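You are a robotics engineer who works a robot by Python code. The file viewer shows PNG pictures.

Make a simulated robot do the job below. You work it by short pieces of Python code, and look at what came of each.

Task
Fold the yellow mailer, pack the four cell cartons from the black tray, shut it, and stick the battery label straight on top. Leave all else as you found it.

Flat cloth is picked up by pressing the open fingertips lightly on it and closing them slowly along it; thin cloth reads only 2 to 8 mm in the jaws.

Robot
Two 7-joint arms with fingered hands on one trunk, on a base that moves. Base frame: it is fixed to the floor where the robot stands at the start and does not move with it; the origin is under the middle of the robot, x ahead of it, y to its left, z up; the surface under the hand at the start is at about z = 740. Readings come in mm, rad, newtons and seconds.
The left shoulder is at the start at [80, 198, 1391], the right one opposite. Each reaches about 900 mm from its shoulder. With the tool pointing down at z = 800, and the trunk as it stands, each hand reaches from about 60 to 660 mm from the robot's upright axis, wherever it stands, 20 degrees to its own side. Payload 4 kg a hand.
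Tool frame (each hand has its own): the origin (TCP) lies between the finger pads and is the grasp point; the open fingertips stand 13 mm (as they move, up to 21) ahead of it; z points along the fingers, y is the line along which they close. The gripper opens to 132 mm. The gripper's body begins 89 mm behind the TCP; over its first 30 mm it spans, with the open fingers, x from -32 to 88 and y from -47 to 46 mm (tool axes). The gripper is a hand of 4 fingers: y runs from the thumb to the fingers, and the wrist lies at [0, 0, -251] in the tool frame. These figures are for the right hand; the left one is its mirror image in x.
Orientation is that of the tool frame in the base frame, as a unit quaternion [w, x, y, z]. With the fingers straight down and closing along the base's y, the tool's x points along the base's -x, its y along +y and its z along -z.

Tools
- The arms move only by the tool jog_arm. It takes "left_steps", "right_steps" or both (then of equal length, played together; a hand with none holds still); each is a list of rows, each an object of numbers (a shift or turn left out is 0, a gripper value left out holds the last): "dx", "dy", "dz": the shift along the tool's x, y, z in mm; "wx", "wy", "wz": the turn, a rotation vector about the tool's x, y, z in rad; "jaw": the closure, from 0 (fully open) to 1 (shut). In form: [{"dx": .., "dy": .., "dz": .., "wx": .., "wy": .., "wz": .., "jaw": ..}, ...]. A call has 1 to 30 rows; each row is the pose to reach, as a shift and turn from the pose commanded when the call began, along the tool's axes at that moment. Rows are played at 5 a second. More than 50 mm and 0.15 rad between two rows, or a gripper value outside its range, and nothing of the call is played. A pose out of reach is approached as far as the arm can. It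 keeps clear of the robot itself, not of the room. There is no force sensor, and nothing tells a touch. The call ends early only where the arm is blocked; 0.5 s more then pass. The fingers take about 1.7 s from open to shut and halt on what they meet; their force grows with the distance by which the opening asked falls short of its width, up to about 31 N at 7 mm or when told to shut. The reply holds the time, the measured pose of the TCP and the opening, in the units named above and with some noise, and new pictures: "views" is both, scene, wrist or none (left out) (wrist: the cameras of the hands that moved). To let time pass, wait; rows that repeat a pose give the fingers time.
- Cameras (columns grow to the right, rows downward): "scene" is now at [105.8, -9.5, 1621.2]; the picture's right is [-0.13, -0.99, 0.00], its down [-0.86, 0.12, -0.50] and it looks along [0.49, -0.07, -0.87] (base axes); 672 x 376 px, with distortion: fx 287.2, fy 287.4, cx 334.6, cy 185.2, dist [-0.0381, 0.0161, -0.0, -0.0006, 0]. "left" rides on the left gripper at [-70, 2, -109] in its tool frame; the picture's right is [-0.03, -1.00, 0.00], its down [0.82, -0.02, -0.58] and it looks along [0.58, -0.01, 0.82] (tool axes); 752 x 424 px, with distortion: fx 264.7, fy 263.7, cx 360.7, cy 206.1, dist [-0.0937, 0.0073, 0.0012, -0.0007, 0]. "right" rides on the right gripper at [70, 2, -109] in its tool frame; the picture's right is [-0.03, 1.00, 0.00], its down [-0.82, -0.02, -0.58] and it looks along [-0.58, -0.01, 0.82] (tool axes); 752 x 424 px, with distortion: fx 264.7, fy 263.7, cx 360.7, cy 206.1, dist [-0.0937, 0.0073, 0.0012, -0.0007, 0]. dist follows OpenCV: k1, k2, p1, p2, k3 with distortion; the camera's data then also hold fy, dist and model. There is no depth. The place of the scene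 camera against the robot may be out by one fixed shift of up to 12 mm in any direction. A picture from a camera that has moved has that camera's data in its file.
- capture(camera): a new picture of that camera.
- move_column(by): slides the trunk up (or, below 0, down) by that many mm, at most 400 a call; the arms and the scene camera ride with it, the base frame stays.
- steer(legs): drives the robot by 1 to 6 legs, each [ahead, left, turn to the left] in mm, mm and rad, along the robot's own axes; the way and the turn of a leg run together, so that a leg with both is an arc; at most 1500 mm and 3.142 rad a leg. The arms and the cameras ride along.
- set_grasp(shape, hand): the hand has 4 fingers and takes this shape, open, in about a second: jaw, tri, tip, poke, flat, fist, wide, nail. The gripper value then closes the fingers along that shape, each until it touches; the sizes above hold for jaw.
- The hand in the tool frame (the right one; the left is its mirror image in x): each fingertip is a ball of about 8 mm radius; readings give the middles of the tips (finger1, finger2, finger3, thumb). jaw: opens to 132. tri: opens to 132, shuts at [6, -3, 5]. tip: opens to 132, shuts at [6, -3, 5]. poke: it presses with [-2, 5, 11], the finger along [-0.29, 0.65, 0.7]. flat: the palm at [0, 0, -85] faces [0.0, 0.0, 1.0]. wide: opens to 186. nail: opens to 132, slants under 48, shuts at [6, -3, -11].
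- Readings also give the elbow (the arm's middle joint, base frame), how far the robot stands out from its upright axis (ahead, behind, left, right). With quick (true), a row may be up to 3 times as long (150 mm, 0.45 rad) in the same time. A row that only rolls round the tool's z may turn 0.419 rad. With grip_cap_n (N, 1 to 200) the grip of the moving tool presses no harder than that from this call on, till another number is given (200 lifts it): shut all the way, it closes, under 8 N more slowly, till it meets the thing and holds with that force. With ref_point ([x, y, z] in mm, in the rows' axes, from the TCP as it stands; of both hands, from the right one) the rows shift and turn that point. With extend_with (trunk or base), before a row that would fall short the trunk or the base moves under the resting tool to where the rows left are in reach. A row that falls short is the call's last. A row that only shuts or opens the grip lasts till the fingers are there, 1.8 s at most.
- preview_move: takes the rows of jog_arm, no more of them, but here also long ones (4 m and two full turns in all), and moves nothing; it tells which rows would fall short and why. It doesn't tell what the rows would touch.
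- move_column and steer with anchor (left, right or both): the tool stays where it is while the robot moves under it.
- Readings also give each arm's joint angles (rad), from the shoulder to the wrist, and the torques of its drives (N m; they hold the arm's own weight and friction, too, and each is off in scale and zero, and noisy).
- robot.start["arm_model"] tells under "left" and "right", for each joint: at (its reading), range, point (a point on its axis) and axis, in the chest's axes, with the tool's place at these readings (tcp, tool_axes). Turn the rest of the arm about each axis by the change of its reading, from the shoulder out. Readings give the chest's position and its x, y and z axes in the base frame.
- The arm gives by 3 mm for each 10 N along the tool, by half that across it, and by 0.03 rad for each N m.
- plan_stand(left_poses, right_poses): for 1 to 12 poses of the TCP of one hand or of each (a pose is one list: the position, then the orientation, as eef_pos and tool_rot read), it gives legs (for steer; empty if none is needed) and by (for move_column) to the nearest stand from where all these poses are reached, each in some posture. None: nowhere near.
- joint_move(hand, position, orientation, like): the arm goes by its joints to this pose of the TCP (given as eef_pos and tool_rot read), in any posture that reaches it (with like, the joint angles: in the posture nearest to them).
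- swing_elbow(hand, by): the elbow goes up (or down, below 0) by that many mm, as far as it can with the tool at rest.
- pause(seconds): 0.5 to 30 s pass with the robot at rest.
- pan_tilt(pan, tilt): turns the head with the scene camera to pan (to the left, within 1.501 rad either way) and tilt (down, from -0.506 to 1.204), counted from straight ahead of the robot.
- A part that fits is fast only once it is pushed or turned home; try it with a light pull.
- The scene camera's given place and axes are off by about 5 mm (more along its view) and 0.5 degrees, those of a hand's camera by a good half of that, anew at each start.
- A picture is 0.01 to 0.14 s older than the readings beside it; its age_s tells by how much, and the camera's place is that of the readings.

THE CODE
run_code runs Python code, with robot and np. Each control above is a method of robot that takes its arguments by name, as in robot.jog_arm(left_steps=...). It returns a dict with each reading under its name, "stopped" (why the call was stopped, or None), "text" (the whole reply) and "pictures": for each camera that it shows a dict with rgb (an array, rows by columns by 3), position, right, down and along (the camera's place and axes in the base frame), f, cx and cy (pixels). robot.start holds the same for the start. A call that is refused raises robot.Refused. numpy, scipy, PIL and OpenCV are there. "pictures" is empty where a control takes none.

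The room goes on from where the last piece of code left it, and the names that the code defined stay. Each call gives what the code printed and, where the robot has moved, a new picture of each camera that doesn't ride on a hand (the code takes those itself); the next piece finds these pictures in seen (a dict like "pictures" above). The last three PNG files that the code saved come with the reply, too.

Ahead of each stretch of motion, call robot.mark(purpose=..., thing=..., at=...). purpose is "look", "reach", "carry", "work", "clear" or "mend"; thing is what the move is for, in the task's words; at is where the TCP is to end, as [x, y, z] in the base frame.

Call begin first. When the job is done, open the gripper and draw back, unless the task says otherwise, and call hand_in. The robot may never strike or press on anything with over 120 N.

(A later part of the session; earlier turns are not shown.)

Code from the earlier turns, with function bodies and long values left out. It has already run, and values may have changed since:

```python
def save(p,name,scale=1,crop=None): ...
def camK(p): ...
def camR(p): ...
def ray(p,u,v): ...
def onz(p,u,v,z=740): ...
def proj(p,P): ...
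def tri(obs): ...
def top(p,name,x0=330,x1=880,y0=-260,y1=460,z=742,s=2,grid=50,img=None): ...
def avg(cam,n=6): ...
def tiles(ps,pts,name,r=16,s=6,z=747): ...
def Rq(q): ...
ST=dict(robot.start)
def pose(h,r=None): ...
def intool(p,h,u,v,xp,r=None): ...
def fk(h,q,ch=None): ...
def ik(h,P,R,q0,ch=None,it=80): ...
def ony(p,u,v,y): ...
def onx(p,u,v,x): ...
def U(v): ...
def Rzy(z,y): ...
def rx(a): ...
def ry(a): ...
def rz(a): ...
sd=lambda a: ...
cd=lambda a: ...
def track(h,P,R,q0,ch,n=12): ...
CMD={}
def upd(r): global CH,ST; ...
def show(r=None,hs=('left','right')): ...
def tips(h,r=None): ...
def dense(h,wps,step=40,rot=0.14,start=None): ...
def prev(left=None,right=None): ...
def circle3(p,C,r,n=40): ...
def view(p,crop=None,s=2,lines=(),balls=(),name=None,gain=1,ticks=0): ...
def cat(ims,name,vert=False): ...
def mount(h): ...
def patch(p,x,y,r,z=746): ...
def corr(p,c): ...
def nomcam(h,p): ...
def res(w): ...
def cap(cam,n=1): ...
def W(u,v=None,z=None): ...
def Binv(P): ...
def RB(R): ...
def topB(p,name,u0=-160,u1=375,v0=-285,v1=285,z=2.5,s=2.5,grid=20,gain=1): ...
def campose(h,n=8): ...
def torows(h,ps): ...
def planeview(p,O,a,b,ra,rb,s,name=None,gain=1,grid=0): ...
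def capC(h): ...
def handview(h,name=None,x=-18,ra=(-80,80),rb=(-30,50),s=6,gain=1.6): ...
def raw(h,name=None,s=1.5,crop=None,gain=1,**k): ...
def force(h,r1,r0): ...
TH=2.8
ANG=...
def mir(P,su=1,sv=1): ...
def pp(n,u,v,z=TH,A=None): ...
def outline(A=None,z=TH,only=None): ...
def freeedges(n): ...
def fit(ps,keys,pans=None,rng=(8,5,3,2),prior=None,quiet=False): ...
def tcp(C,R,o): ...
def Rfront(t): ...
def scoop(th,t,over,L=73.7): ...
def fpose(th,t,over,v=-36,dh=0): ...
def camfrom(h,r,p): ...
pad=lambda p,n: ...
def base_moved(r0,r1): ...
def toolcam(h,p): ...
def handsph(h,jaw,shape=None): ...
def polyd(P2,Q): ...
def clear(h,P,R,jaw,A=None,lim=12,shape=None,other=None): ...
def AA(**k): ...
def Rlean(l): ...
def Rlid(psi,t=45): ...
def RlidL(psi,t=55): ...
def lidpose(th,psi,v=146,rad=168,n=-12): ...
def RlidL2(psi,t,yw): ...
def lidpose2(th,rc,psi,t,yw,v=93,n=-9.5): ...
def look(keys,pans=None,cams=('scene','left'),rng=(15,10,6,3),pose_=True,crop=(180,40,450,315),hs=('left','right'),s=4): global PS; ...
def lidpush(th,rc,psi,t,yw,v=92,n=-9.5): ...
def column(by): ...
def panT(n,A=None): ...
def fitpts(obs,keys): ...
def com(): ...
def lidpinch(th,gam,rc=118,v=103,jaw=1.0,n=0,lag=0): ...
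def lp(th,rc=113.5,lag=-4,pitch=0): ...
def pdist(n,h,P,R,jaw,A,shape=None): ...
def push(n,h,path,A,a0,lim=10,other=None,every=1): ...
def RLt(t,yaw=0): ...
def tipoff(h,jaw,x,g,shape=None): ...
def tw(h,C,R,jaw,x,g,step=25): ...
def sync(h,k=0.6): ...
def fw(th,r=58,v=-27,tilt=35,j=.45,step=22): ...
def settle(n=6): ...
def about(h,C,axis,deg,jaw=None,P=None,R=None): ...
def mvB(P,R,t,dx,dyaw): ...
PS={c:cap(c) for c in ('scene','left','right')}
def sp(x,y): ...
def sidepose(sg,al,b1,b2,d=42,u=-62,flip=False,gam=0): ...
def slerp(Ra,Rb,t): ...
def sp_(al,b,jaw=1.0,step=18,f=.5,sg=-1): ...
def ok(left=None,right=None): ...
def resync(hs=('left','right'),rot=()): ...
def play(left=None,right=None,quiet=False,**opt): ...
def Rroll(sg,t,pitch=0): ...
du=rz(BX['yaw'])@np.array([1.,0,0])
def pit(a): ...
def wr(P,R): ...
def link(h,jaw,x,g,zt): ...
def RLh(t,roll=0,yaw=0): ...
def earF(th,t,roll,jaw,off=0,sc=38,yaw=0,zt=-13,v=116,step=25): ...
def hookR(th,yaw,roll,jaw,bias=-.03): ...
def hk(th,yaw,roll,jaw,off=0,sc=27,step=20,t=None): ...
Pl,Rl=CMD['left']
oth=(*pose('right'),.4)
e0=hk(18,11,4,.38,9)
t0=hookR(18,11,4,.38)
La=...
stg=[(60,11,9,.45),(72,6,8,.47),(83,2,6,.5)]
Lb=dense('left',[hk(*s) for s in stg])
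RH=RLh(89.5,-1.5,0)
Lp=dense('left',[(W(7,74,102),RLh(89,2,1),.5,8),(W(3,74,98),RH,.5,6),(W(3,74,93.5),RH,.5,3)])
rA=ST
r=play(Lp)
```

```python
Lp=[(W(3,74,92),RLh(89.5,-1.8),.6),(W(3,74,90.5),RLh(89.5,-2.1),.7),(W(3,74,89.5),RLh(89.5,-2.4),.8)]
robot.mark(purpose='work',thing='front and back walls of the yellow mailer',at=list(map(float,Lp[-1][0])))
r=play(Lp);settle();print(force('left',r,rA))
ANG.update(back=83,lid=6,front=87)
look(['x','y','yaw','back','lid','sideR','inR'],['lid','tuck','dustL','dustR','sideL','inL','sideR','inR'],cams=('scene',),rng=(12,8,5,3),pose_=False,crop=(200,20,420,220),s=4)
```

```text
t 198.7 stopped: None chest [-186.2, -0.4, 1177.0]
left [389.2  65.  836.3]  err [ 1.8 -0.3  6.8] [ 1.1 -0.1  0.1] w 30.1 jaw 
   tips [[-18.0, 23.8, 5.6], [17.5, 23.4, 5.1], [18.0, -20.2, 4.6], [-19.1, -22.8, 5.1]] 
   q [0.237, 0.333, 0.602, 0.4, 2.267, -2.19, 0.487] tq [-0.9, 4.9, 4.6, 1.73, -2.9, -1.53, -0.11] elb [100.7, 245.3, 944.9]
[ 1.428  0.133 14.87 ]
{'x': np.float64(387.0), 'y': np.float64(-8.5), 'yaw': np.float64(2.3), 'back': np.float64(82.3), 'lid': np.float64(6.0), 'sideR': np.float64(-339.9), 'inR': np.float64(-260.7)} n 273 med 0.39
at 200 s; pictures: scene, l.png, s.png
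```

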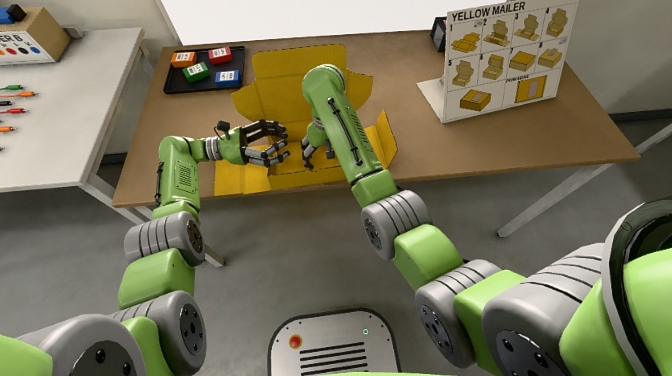

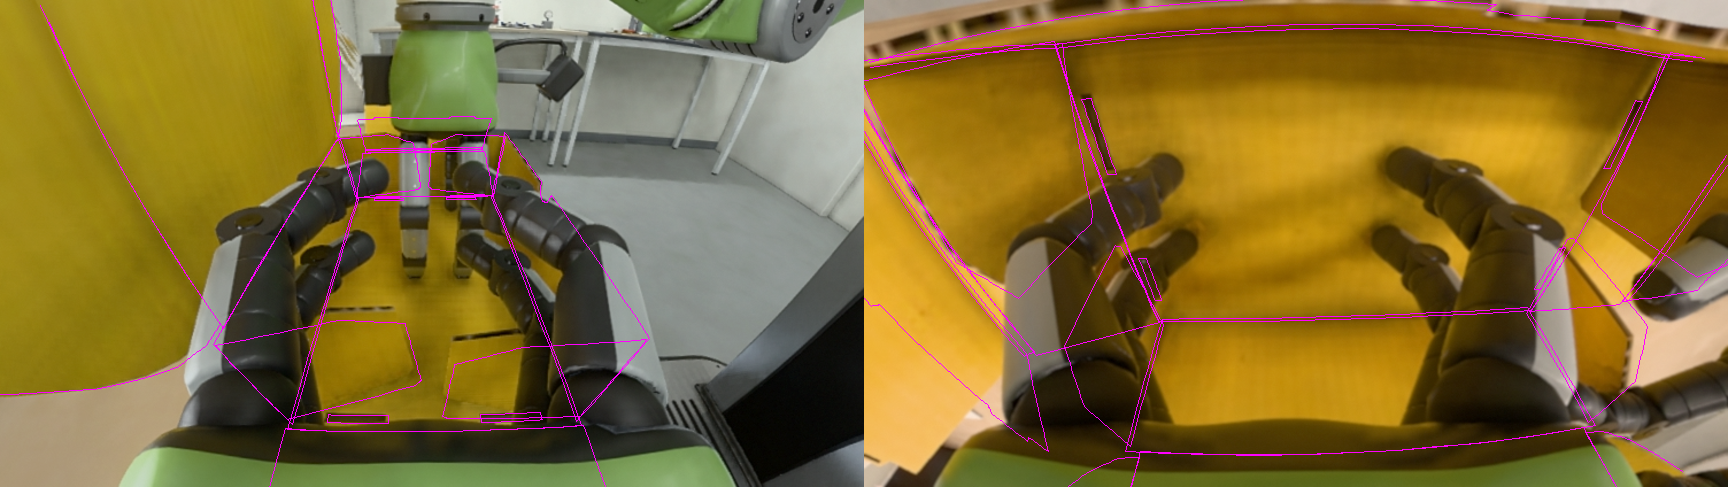

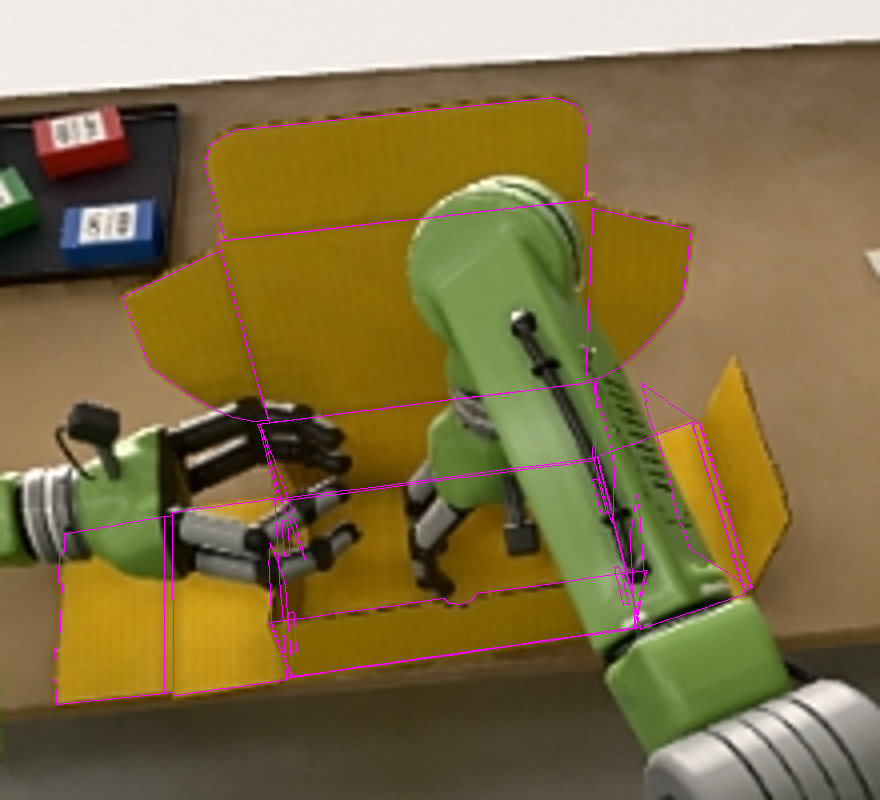

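```python
ANG.update(sideR=18,spR=13,inR=44,earBL=110,earFL=100,earFR=80)
fit([PS['scene']],['sideR','inR'],['sideR','spR','inR'],rng=(8,5,3))
for e in (72,76,80,84): print(e,proj(PS['right'],W(pp('earFR',-82,-190.5,TH,AA(earFR=e))))[0].round(),proj(PS['right'],W(pp('earFR',-131,-190.5,TH,AA(earFR=e))))[0].round())
cat([view(PS['right'],(0,0,280,424),2.4,gain=1.2,ticks=20),view(PS['right'],(0,0,280,424),2.4,outline(),gain=1.2)],'r.png')
view(PS['left'],(280,60,480,220),6,outline(),gain=1.3,name='l.png');
```

```text
{'sideR': np.float64(19.4), 'inR': np.float64(47.4)} n 72 med 0.4
72 [176. 190.] [107. 254.]
76 [185. 192.] [119. 256.]
80 [195. 193.] [131. 258.]
84 [204. 194.] [143. 260.]
at 200 s; pictures: r.png, l.png
```

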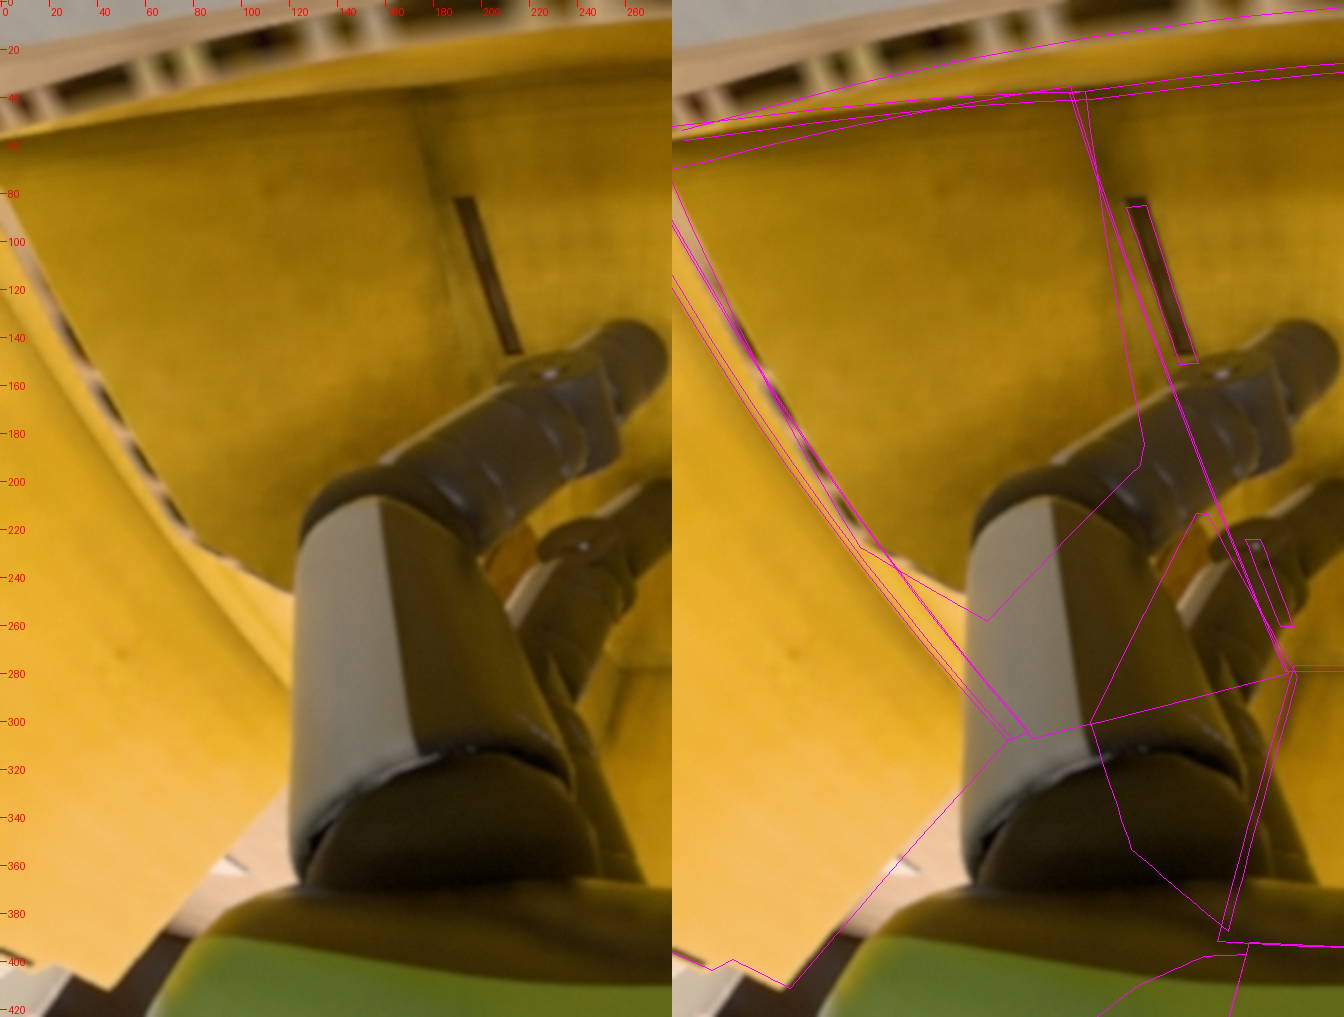

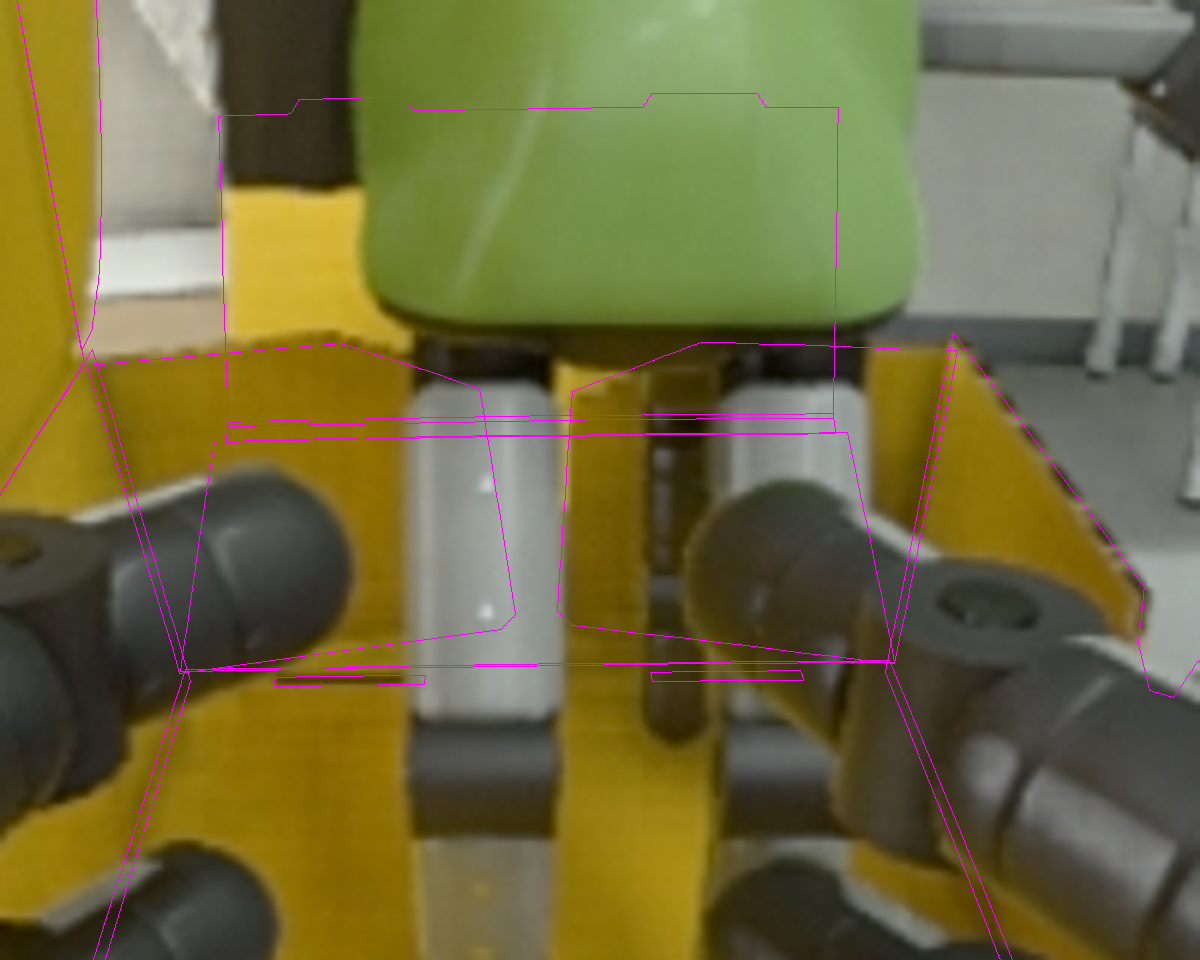

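```python
UR=-12
def Tpose(sg,s,z,t,jaw,step=22,h='right',u=None):
    R=Rroll(sg,t);o=tipoff(h,jaw,0,-1)
    return (tcp(W(UR if u is None else u,sg*s,z),R,o),R,jaw,step)
def arcT(al,r): return 120.5+r*cd(al)+9.4*sd(al),1.4+r*sd(al)-9.4*cd(al)
Pr,Rr=CMD['right']
Ra=dense('right',[(W(-8,-43,28),Rr,.4,26),(W(-10,-52,100),Rroll(-1,6),.35,40),(W(UR,-120,168),Rroll(-1,26),.2,48),(W(UR,-184,160),Rroll(-1,42),.06,45),Tpose(-1,236,56,50,0,40),Tpose(-1,212,15,52,0,30)])
Rb=dense('right',[Tpose(-1,192,14,52,0,20),Tpose(-1,180,20,52,0),Tpose(-1,*arcT(42,58),52,0),Tpose(-1,*arcT(58,54),53,0),Tpose(-1,*arcT(74,48),54,0),Tpose(-1,*arcT(88,42),54,0)],start=Ra[-1])
oth=(*pose('left'),.8);A1=AA(back=85,front=84,sideR=25)
for k,p in enumerate(Ra): print(k,Binv(p[0]).round(0),round(p[2],2),clear('right',*p,A1,12,other=oth))
al=20
for k,p in enumerate(Rb):
    while min(pdist(n,'right',*p,dict(A1,sideR=al))[0] for n in('sideR','spR'))<0 and al<100: al+=1
    print(k,al,Binv(p[0]).round(0),clear('right',*p,dict(A1,sideR=al),10,other=oth))
Lp=[(CMD['left'][0]-du*2,CMD['left'][1],.8),(CMD['left'][0]-du*4,RLh(89.5,-1.0),.8)]
prev(Lp,Ra+Rb);print(np.array([wr(*p[:2]) for p in Ra[8:]]).round(0))
```

```text
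0 [ -8. -43.  28.] 0.4 ['earBR:T-m(in) 11']
1 [ -9. -47.  64.] 0.38 ['earBR:T-d(in) 10']
2 [-10. -52. 100.] 0.35 []
3 [-11. -75. 123.] 0.3 []
4 [-11. -97. 145.] 0.25 []
5 [ -12. -120.  168.] 0.2 []
6 [ -12. -152.  164.] 0.13 ['inR:T+d(out) 5']
7 [ -12. -184.  160.] 0.06 []
8 [ -12. -188.  138.] 0.03 []
9 [ -12. -192.  116.] 0.0 []
10 [ -12. -181.   96.] 0.0 []
11 [ -12. -170.   76.] 0.0 ['table:T-d 7']
0 20 [ -12. -160.   76.] ['sideR:T-d(out) 8', 'spR:T+d(out) 5', 'inR:T+d(out) 5', 'table:T-d 6']
1 23 [ -12. -150.   75.] ['sideR:T-d(out) 3', 'spR:T+d(out) 1', 'inR:T+d(out) 1', 'table:T-d 6']
2 34 [ -12. -138.   81.] ['sideR:T-m(out) 2', 'spR:T-m(out) 1', 'inR:T-m(out) 2']
3 46 [ -12. -128.   95.] ['sideR:T-m(out) 2', 'spR:T-m(out) 1', 'inR:T-m(out) 2']
4 59 [ -12. -117.  104.] ['sideR:T+d(out) 1', 'spR:T-m(out) 3', 'inR:T-m(out) 5']
5 75 [ -12. -103.  108.] ['earFR:T+d(out) 7', 'sideR:T-d(out) 1', 'spR:T-m(out) 10']
6 89 [-12. -92. 106.] ['earBR:T-d(out) 4', 'earFR:T+d(out) -5', 'sideR:T-d(out) 1']
every row is in reach
left fingertips at the last pose, as now bent (base frame): [[404.0, 60.0, 847.0], [412.0, 60.0, 811.0], [358.0, 58.0, 810.0], [362.0, 60.0, 847.0]]
right fingertips at the last pose, as now bent (base frame): [[359.0, -69.0, 882.0], [395.0, -67.0, 881.0], [398.0, -124.0, 804.0], [362.0, -125.0, 805.0]]
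[[ 390. -377. 1052.]
 [ 391. -393. 1017.]
 [ 390. -385.  994.]
 [ 390. -377.  971.]]
at 200 s; pictures: scene
```

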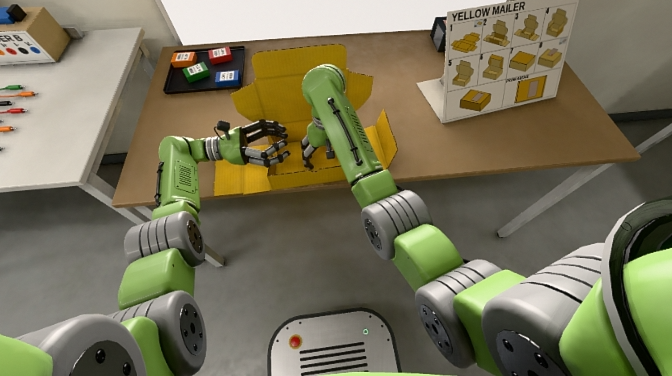

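```python
Ra=dense('right',[(Pr+[0,0,8],Rr,.4),(W(-8,-43,40),Rr,.4,36),(W(-10,-52,104),Rroll(-1,6),.35,40),(W(UR,-120,178),Rroll(-1,26),.2,48),(W(UR,-184,168),Rroll(-1,42),.06,45),Tpose(-1,236,56,50,0,40),Tpose(-1,212,16,52,0,30)])
Ra=[(Pr,Rr,.4)]+Ra
print([(k,c) for k,p in enumerate(Ra[3:]) for c in clear('right',*p,A1,9,other=oth)])
robot.mark(purpose='reach',thing='right side flap of the yellow mailer',at=list(map(float,Ra[-1][0])))
r=play(Lp,Ra);settle()
ANG.update(back=85,front=84,sideR=25)
look(['x','y','yaw','back','lid'],['lid','tuck','dustL','dustR','sideL','inL'],cams=('scene',),rng=(8,5,3),pose_=False,crop=(200,20,420,220),s=5)
```

```text
[(10, 'table:T-d 8')]
t 203.5 stopped: None chest [-181.3, -4.1, 1184.5]
left [388.3  63.8 834.4]  err [ 4.9 -1.4  4.9] [ 0.9 -0.  -0.1] w 25.4 jaw 
   tips [[-18.2, 20.5, 5.3], [18.2, 22.1, 6.0], [18.0, -21.3, 5.9], [-19.3, -20.8, 4.9]] 
   q [0.239, 0.337, 0.515, 0.503, 2.283, -2.204, 0.536] tq [-0.51, 5.76, 4.45, 1.57, -2.67, -1.73, -0.08] elb [94.9, 243.6, 940.7]
right [ 382.2 -178.8  818.5]  err [0.3 0.4 1.1] [-0.  -0.  -0.2] w 130.4 jaw 
   tips [[18.2, 74.7, 5.6], [-18.3, 73.6, 5.5], [-17.8, -74.4, 4.7], [17.8, -74.8, 4.4]] 
   q [0.349, 0.278, 0.97, 0.342, 1.791, -2.405, -0.885] tq [1.07, 10.07, 9.51, 7.89, 0.81, 0.32, 0.07] elb [97.8, -271.8, 1002.9]
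{'x': np.float64(387.2), 'y': np.float64(-8.4), 'yaw': np.float64(2.3), 'back': np.float64(87.8), 'lid': np.float64(6.0)} n 233 med 0.38
at 204 s; pictures: scene, l.png, s.png
```

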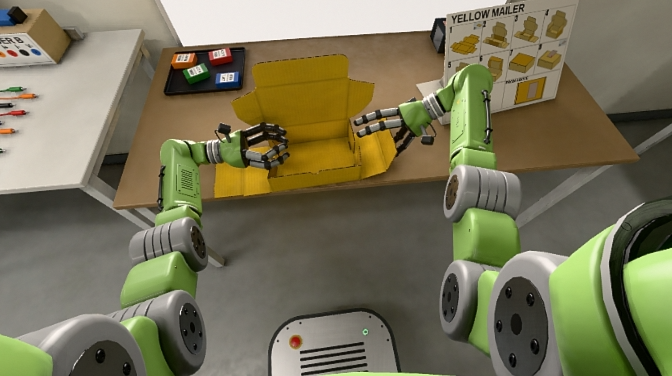

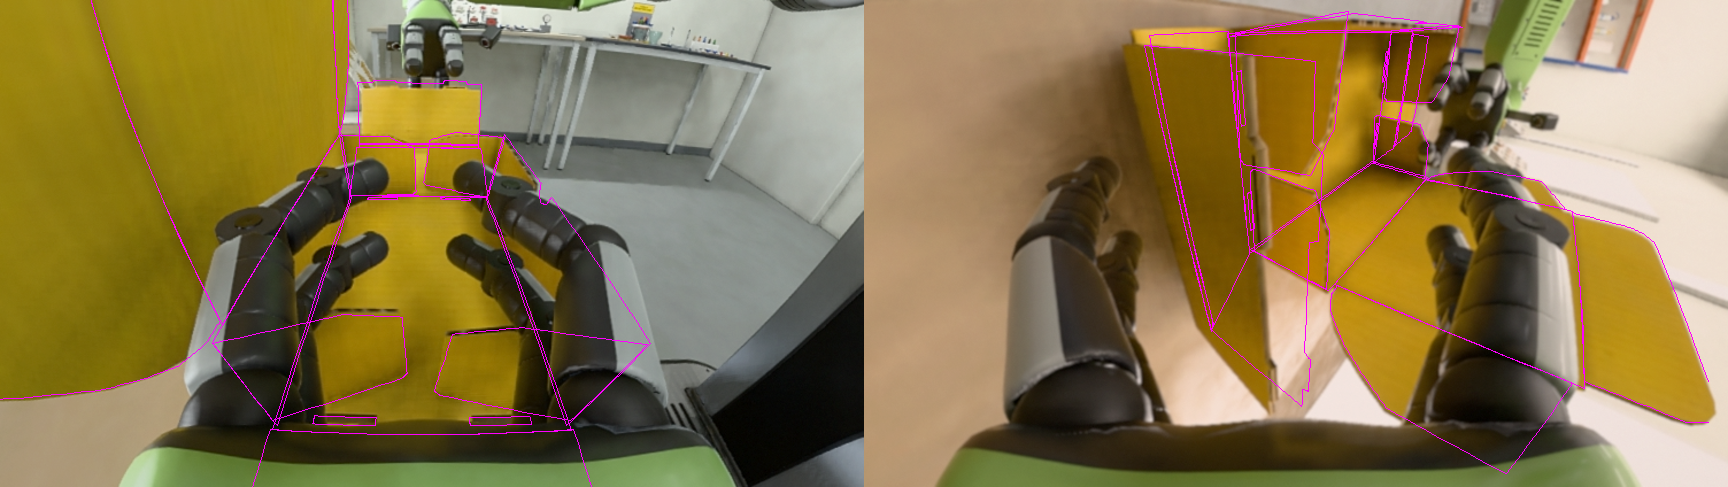

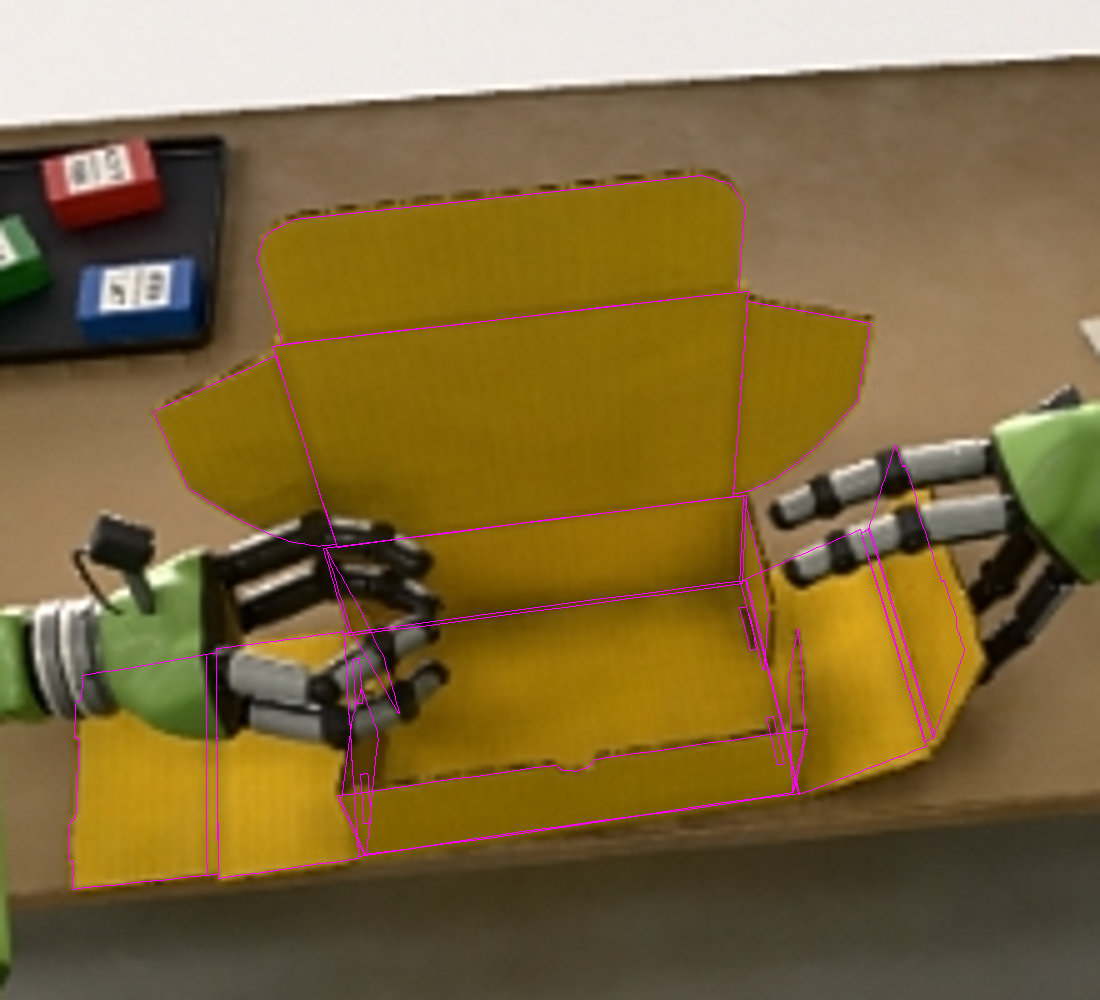

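```python
ANG.update(sideR=15,inR=47)
fit([PS['scene'],PS['right']],['sideR','inR'],['sideR','spR','inR'],rng=(8,5,3))
cat([view(PS['right'],(200,0,500,380),2.8,gain=1.4,ticks=20),view(PS['right'],(200,0,500,380),2.8,outline(),gain=1.4)],'r.png')
cat([view(PS['scene'],(335,105,400,185),10,gain=1.2),view(PS['scene'],(335,105,400,185),10,outline(),gain=1.2)],'s.png');print(clear('right',*pose('right'),0,ANG,25))
```

```text
{'sideR': np.float64(17.9), 'inR': np.float64(48.7)} n 89 med 0.42
['sideR:T+d(out) 13', 'spR:T+d(out) 9', 'inR:T+d(out) 9', 'table:T+d 9']
at 204 s; pictures: r.png, s.png
```

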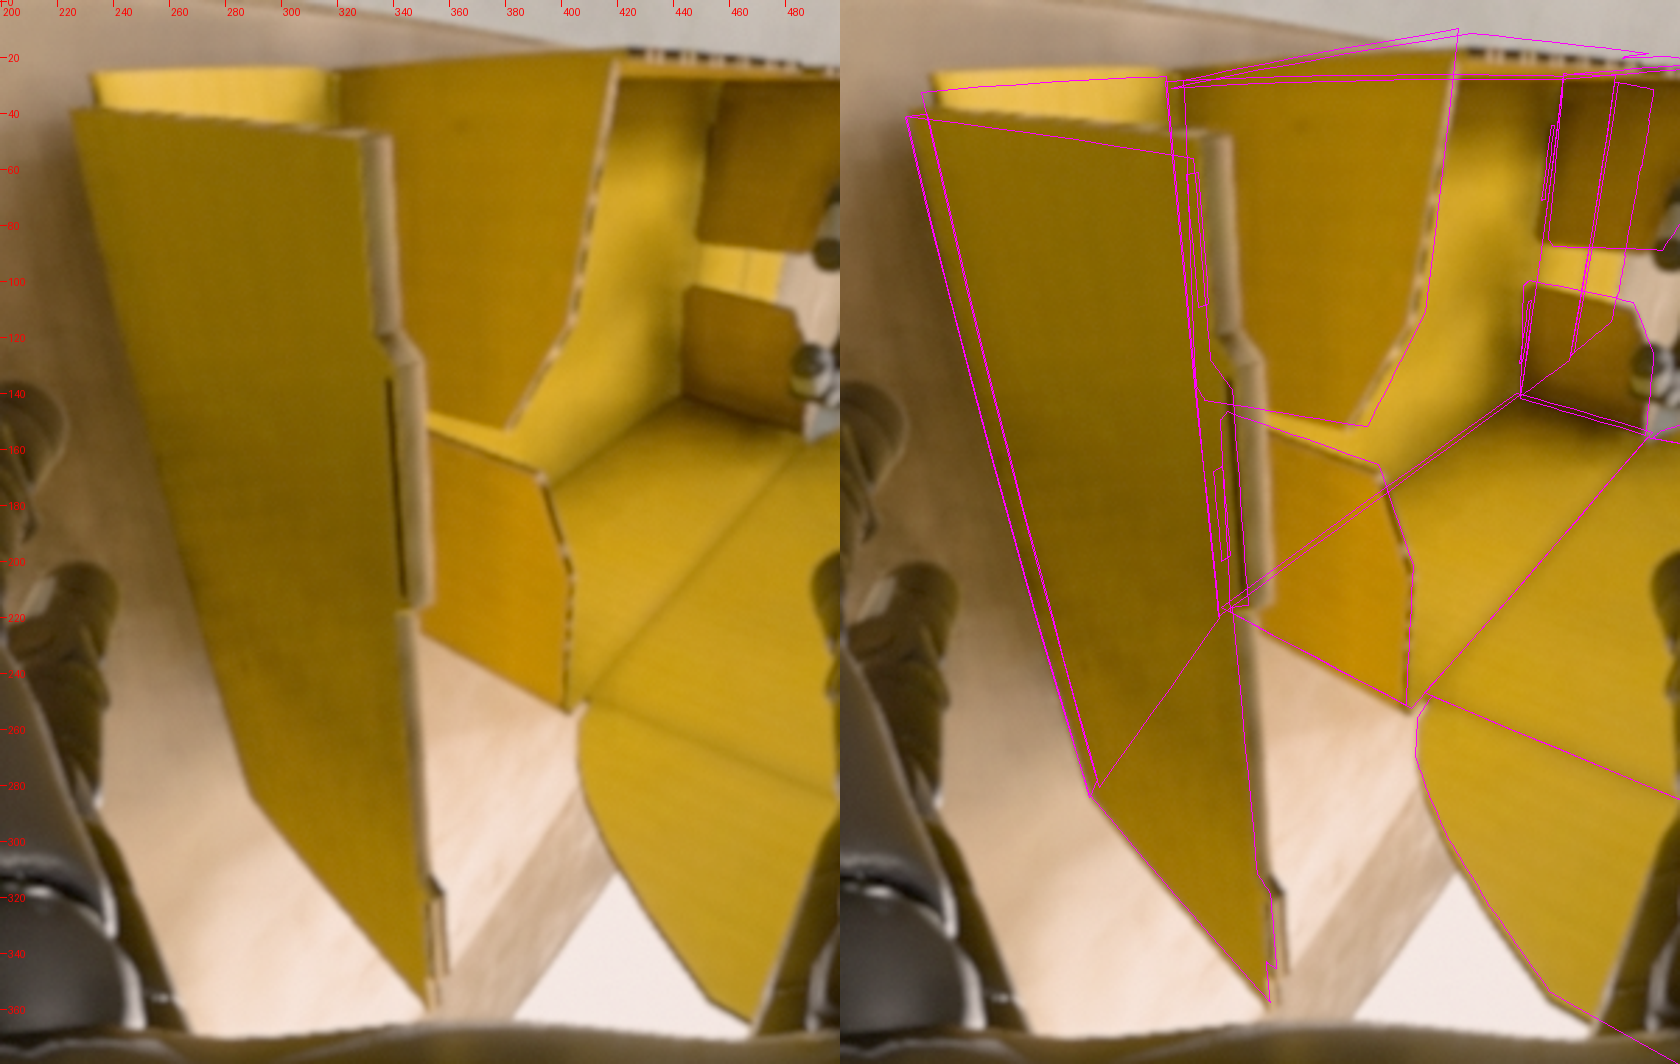

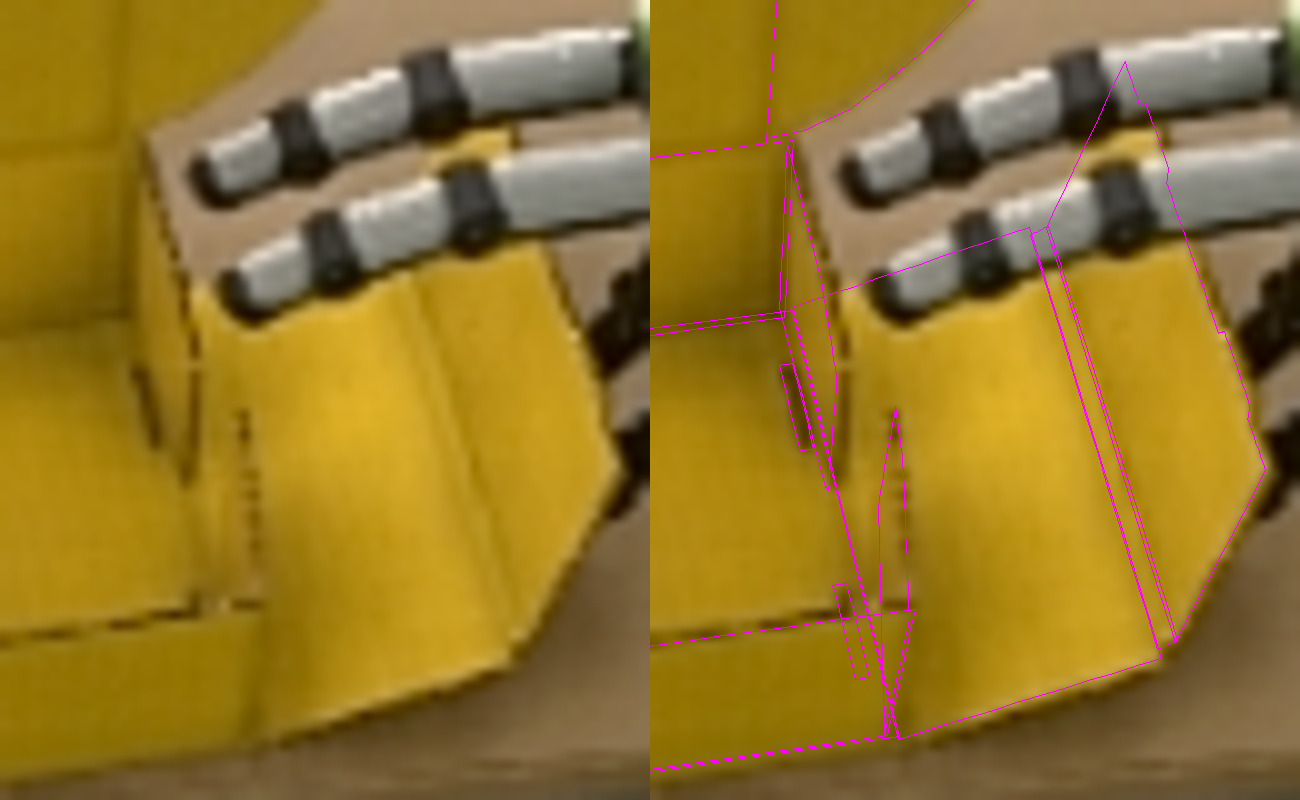

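```python
sync('right',.6);ANG.update(earFR=79,earBR=88)
Rb=dense('right',[Tpose(-1,196,13.5,52,0,20),Tpose(-1,184,15,52,0),Tpose(-1,178,23,52,0),Tpose(-1,*arcT(42,58),52,0,14),Tpose(-1,*arcT(58,54),53,0,14)])
robot.mark(purpose='work',thing='right side wall of the yellow mailer',at=list(map(float,Rb[-1][0])))
r=play(None,Rb);settle()
ANG.update(sideR=58)
look(['x','y','yaw','back','lid'],['lid','tuck','dustL','dustR','sideL','inL'],cams=('scene',),rng=(8,5,3),pose_=False,crop=(200,20,420,220),s=5)
```

```text
t 205.2 stopped: None chest [-181.4, -4.1, 1184.5]
right [ 380.7 -125.7  842.6]  err [ 0.7 -0.4 -1.7] [-0.1 -0.3  0.1] w 131.1 jaw 
   tips [[18.2, 74.7, 5.6], [-18.3, 73.6, 5.5], [-17.5, -74.9, 5.8], [18.5, -75.0, 5.0]] 
   q [0.258, 0.164, 1.107, 0.393, 1.806, -2.365, -0.798] tq [0.48, 9.51, 9.53, 7.34, 1.18, 0.53, -0.02] elb [89.6, -248.6, 1003.8]
{'x': np.float64(387.2), 'y': np.float64(-8.4), 'yaw': np.float64(2.4), 'back': np.float64(88.6), 'lid': np.float64(5.1)} n 215 med 0.39
at 205 s; pictures: scene, l.png, s.png
```

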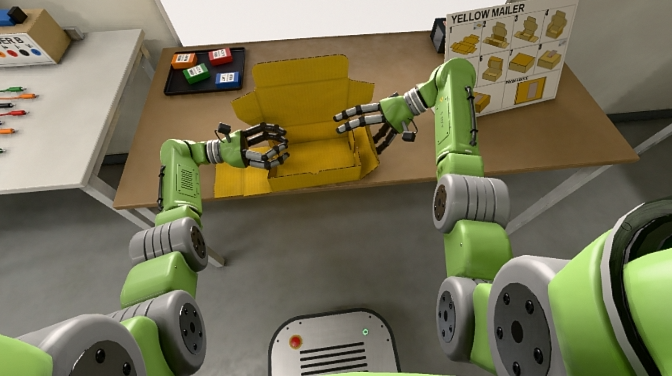

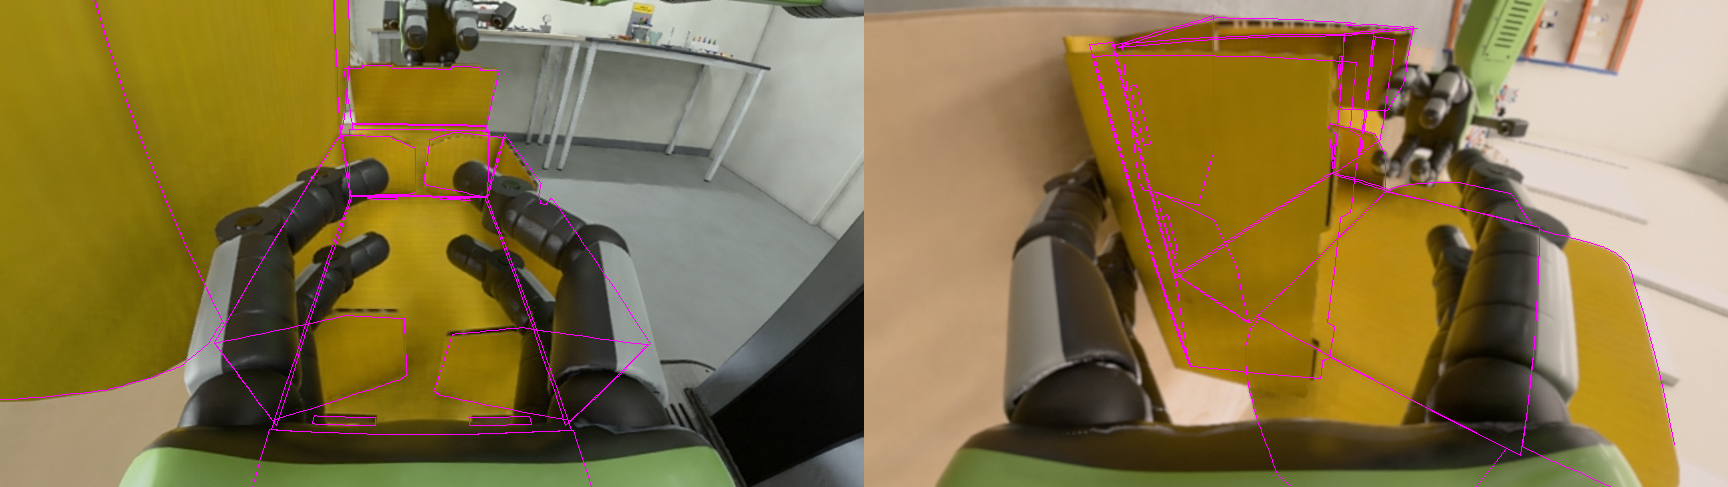

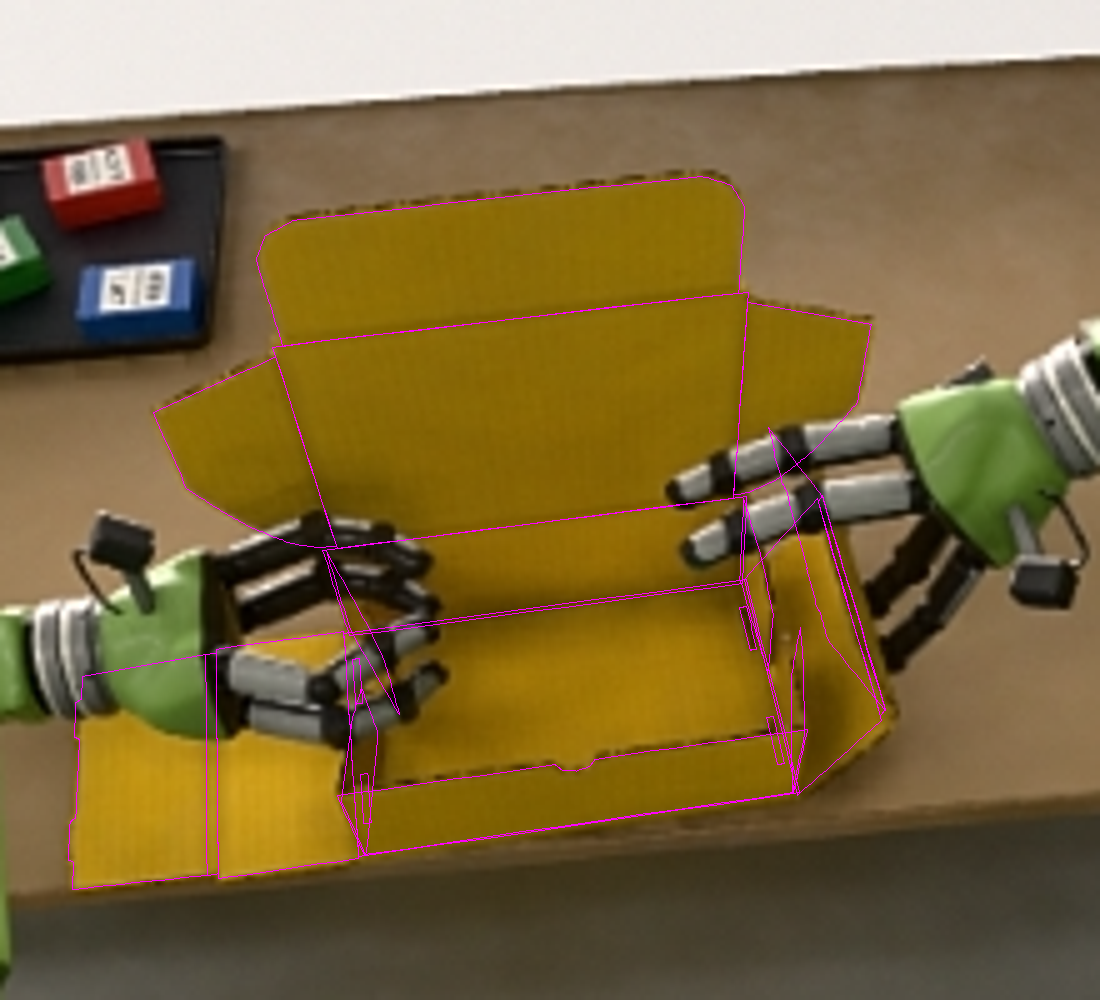

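```python
def two(sg,T,F,step=16,u=None,h='right'):
    L=np.hypot(F[0]-T[0],F[1]-T[1]);t=np.degrees(np.arctan2(F[1]-T[1],T[0]-F[0]));j=float(np.clip(1-(L-16)/132,0,1))
    return Tpose(sg,T[0],T[1],t,j,step,h,u)
def split(b): b2=min(.78*b,100);return b-b2,b2
def Fon(b,d=46,al=90):
    b1,b2=split(b);p=pp('inR',0,-(201+d),-8.2,AA(sideR=al,spR=b1,inR=b2));return (-p[1],p[2])
Rc=dense('right',[Tpose(-1,*arcT(72,48),54,0.05,14),Tpose(-1,*arcT(82,44),54,0.15,14),Tpose(-1,130,42,54,.28),Tpose(-1,129.5,41,54,.4)])
bs=[62,78,95,112,128]
Rd_=dense('right',[two(-1,(129.5,41-(b-62)*.07),Fon(b)) for b in bs],start=Rc[-1])
oth=(*pose('left'),.8)
for b in bs+[145,160,172,180]:
    w=two(-1,(129.5,41-(b-62)*.07),Fon(b));b1,b2=split(b)
    print(b,np.round(Fon(b)),Binv(w[0]).round(0),round(w[2],2),round(np.degrees(np.arccos(-w[1][2,2]))),clear('right',*w[:3],AA(sideR=90,spR=b1,inR=b2,earFR=90,earBR=90),10,other=oth))
print(len(Rc),len(Rd_));ok(None,Rc+Rd_)
```

```text
62 [ 83. 112.] [ -12. -110.   79.] 0.48 57 ['earBR:T-d(out) 2', 'earFR:T+d(out) 2', 'sideR:T-d(out) -0', 'inR:F-d(out) 0']
78 [ 76. 101.] [ -12. -106.   74.] 0.51 48 ['earBR:T-d(out) 2', 'earFR:T+d(out) 2', 'sideR:T-d(out) -0', 'inR:F-d(out) 0']
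95 [72. 87.] [ -12. -104.   67.] 0.55 40 ['earBR:T-d(out) 2', 'earFR:T+d(out) 2', 'sideR:T+d(out) -0', 'inR:F-d(out) 0']
112 [72. 73.] [ -12. -103.   60.] 0.61 32 ['earBR:T-d(out) 2', 'earFR:T+d(out) 2', 'sideR:T+d(out) -0', 'inR:F-d(out) 0']
128 [76. 60.] [ -12. -105.   53.] 0.67 24 ['earBR:T-d(out) 2', 'earFR:T+d(out) 2', 'sideR:T-d(out) -0', 'inR:F-d(out) 0']
145 [82. 48.] [ -12. -107.   46.] 0.75 15 ['earBR:T-d(out) 2', 'earFR:T+d(out) 2', 'sideR:T-d(out) -0', 'inR:F-d(out) 0']
160 [91. 39.] [ -12. -111.   42.] 0.82 7 ['earBR:T-d(out) 2', 'earFR:T+d(out) 2', 'sideR:T+d(out) -0', 'inR:F+d(out) 0']
172 [99. 34.] [ -12. -114.   38.] 0.89 0 ['earBR:F-d(in) 9', 'earBR:T-d(out) 2', 'earFR:F+d(in) 9', 'earFR:T+d(out) 2', 'sideR:T-d(out) -0', 'inR:F-d(out) 0']
180 [105.  31.] [ -12. -117.   37.] 0.94 4 ['earBR:F-d(in) 3', 'earBR:T-d(out) 2', 'earFR:F+d(in) 3', 'earFR:T+d(out) 2', 'sideR:F-d(in) 6', 'sideR:T+d(out) -0', 'inR:F-d(out) 0', 'inR:T+d(in) 6']
5 8
every row is in reach
right fingertips at the last pose, as now bent (base frame): [[358.0, -45.0, 818.0], [394.0, -43.0, 818.0], [400.0, -179.0, 757.0], [364.0, -181.0, 757.0]]
at 205 s; pictures: scene
```

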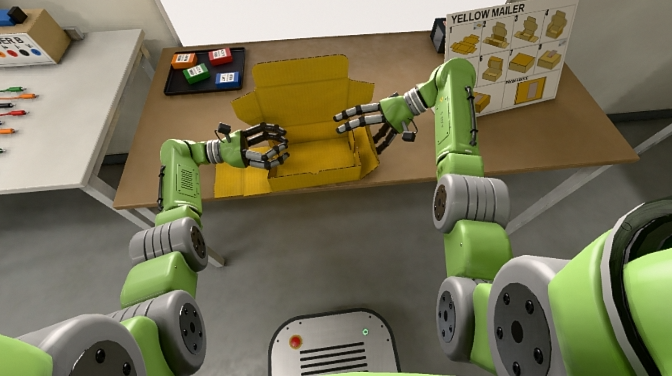

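```python
Rd_=dense('right',[two(-1,(129.5,41-(b-62)*.07),Fon(b)) for b in (62,76,90)],start=Rc[-1])
robot.mark(purpose='work',thing='right side wall of the yellow mailer',at=list(map(float,Rd_[-1][0])))
r=play(None,Rc+Rd_);settle()
ANG.update(sideR=89,spR=20,inR=70,earFR=90,earBR=90)
look(['x','y','yaw','back','lid'],['lid','tuck','dustL','dustR','sideL','inL'],cams=('scene',),rng=(8,5,3),pose_=False,crop=(240,70,420,210),s=6)
```

```text
t 207.3 stopped: None chest [-182.6, -1.0, 1185.2]
right [ 379.1 -111.9  807.2]  err [-0.5  1.3 -1.6] [0.  0.  0.1] w 61.4 jaw 
   tips [[18.5, 39.4, 4.9], [-17.2, 39.3, 5.7], [-18.3, -38.2, 5.1], [18.8, -37.8, 5.6]] 
   q [0.175, 0.108, 1.091, 0.501, 1.573, -2.276, -0.815] tq [1.53, 8.41, 8.53, 7.39, 0.61, 0.15, -0.02] elb [82.7, -229.8, 989.5]
{'x': np.float64(384.3), 'y': np.float64(2.1), 'yaw': np.float64(2.8), 'back': np.float64(90.9), 'lid': np.float64(5.8)} n 213 med 0.39
at 207 s; pictures: scene, l.png, s.png
```

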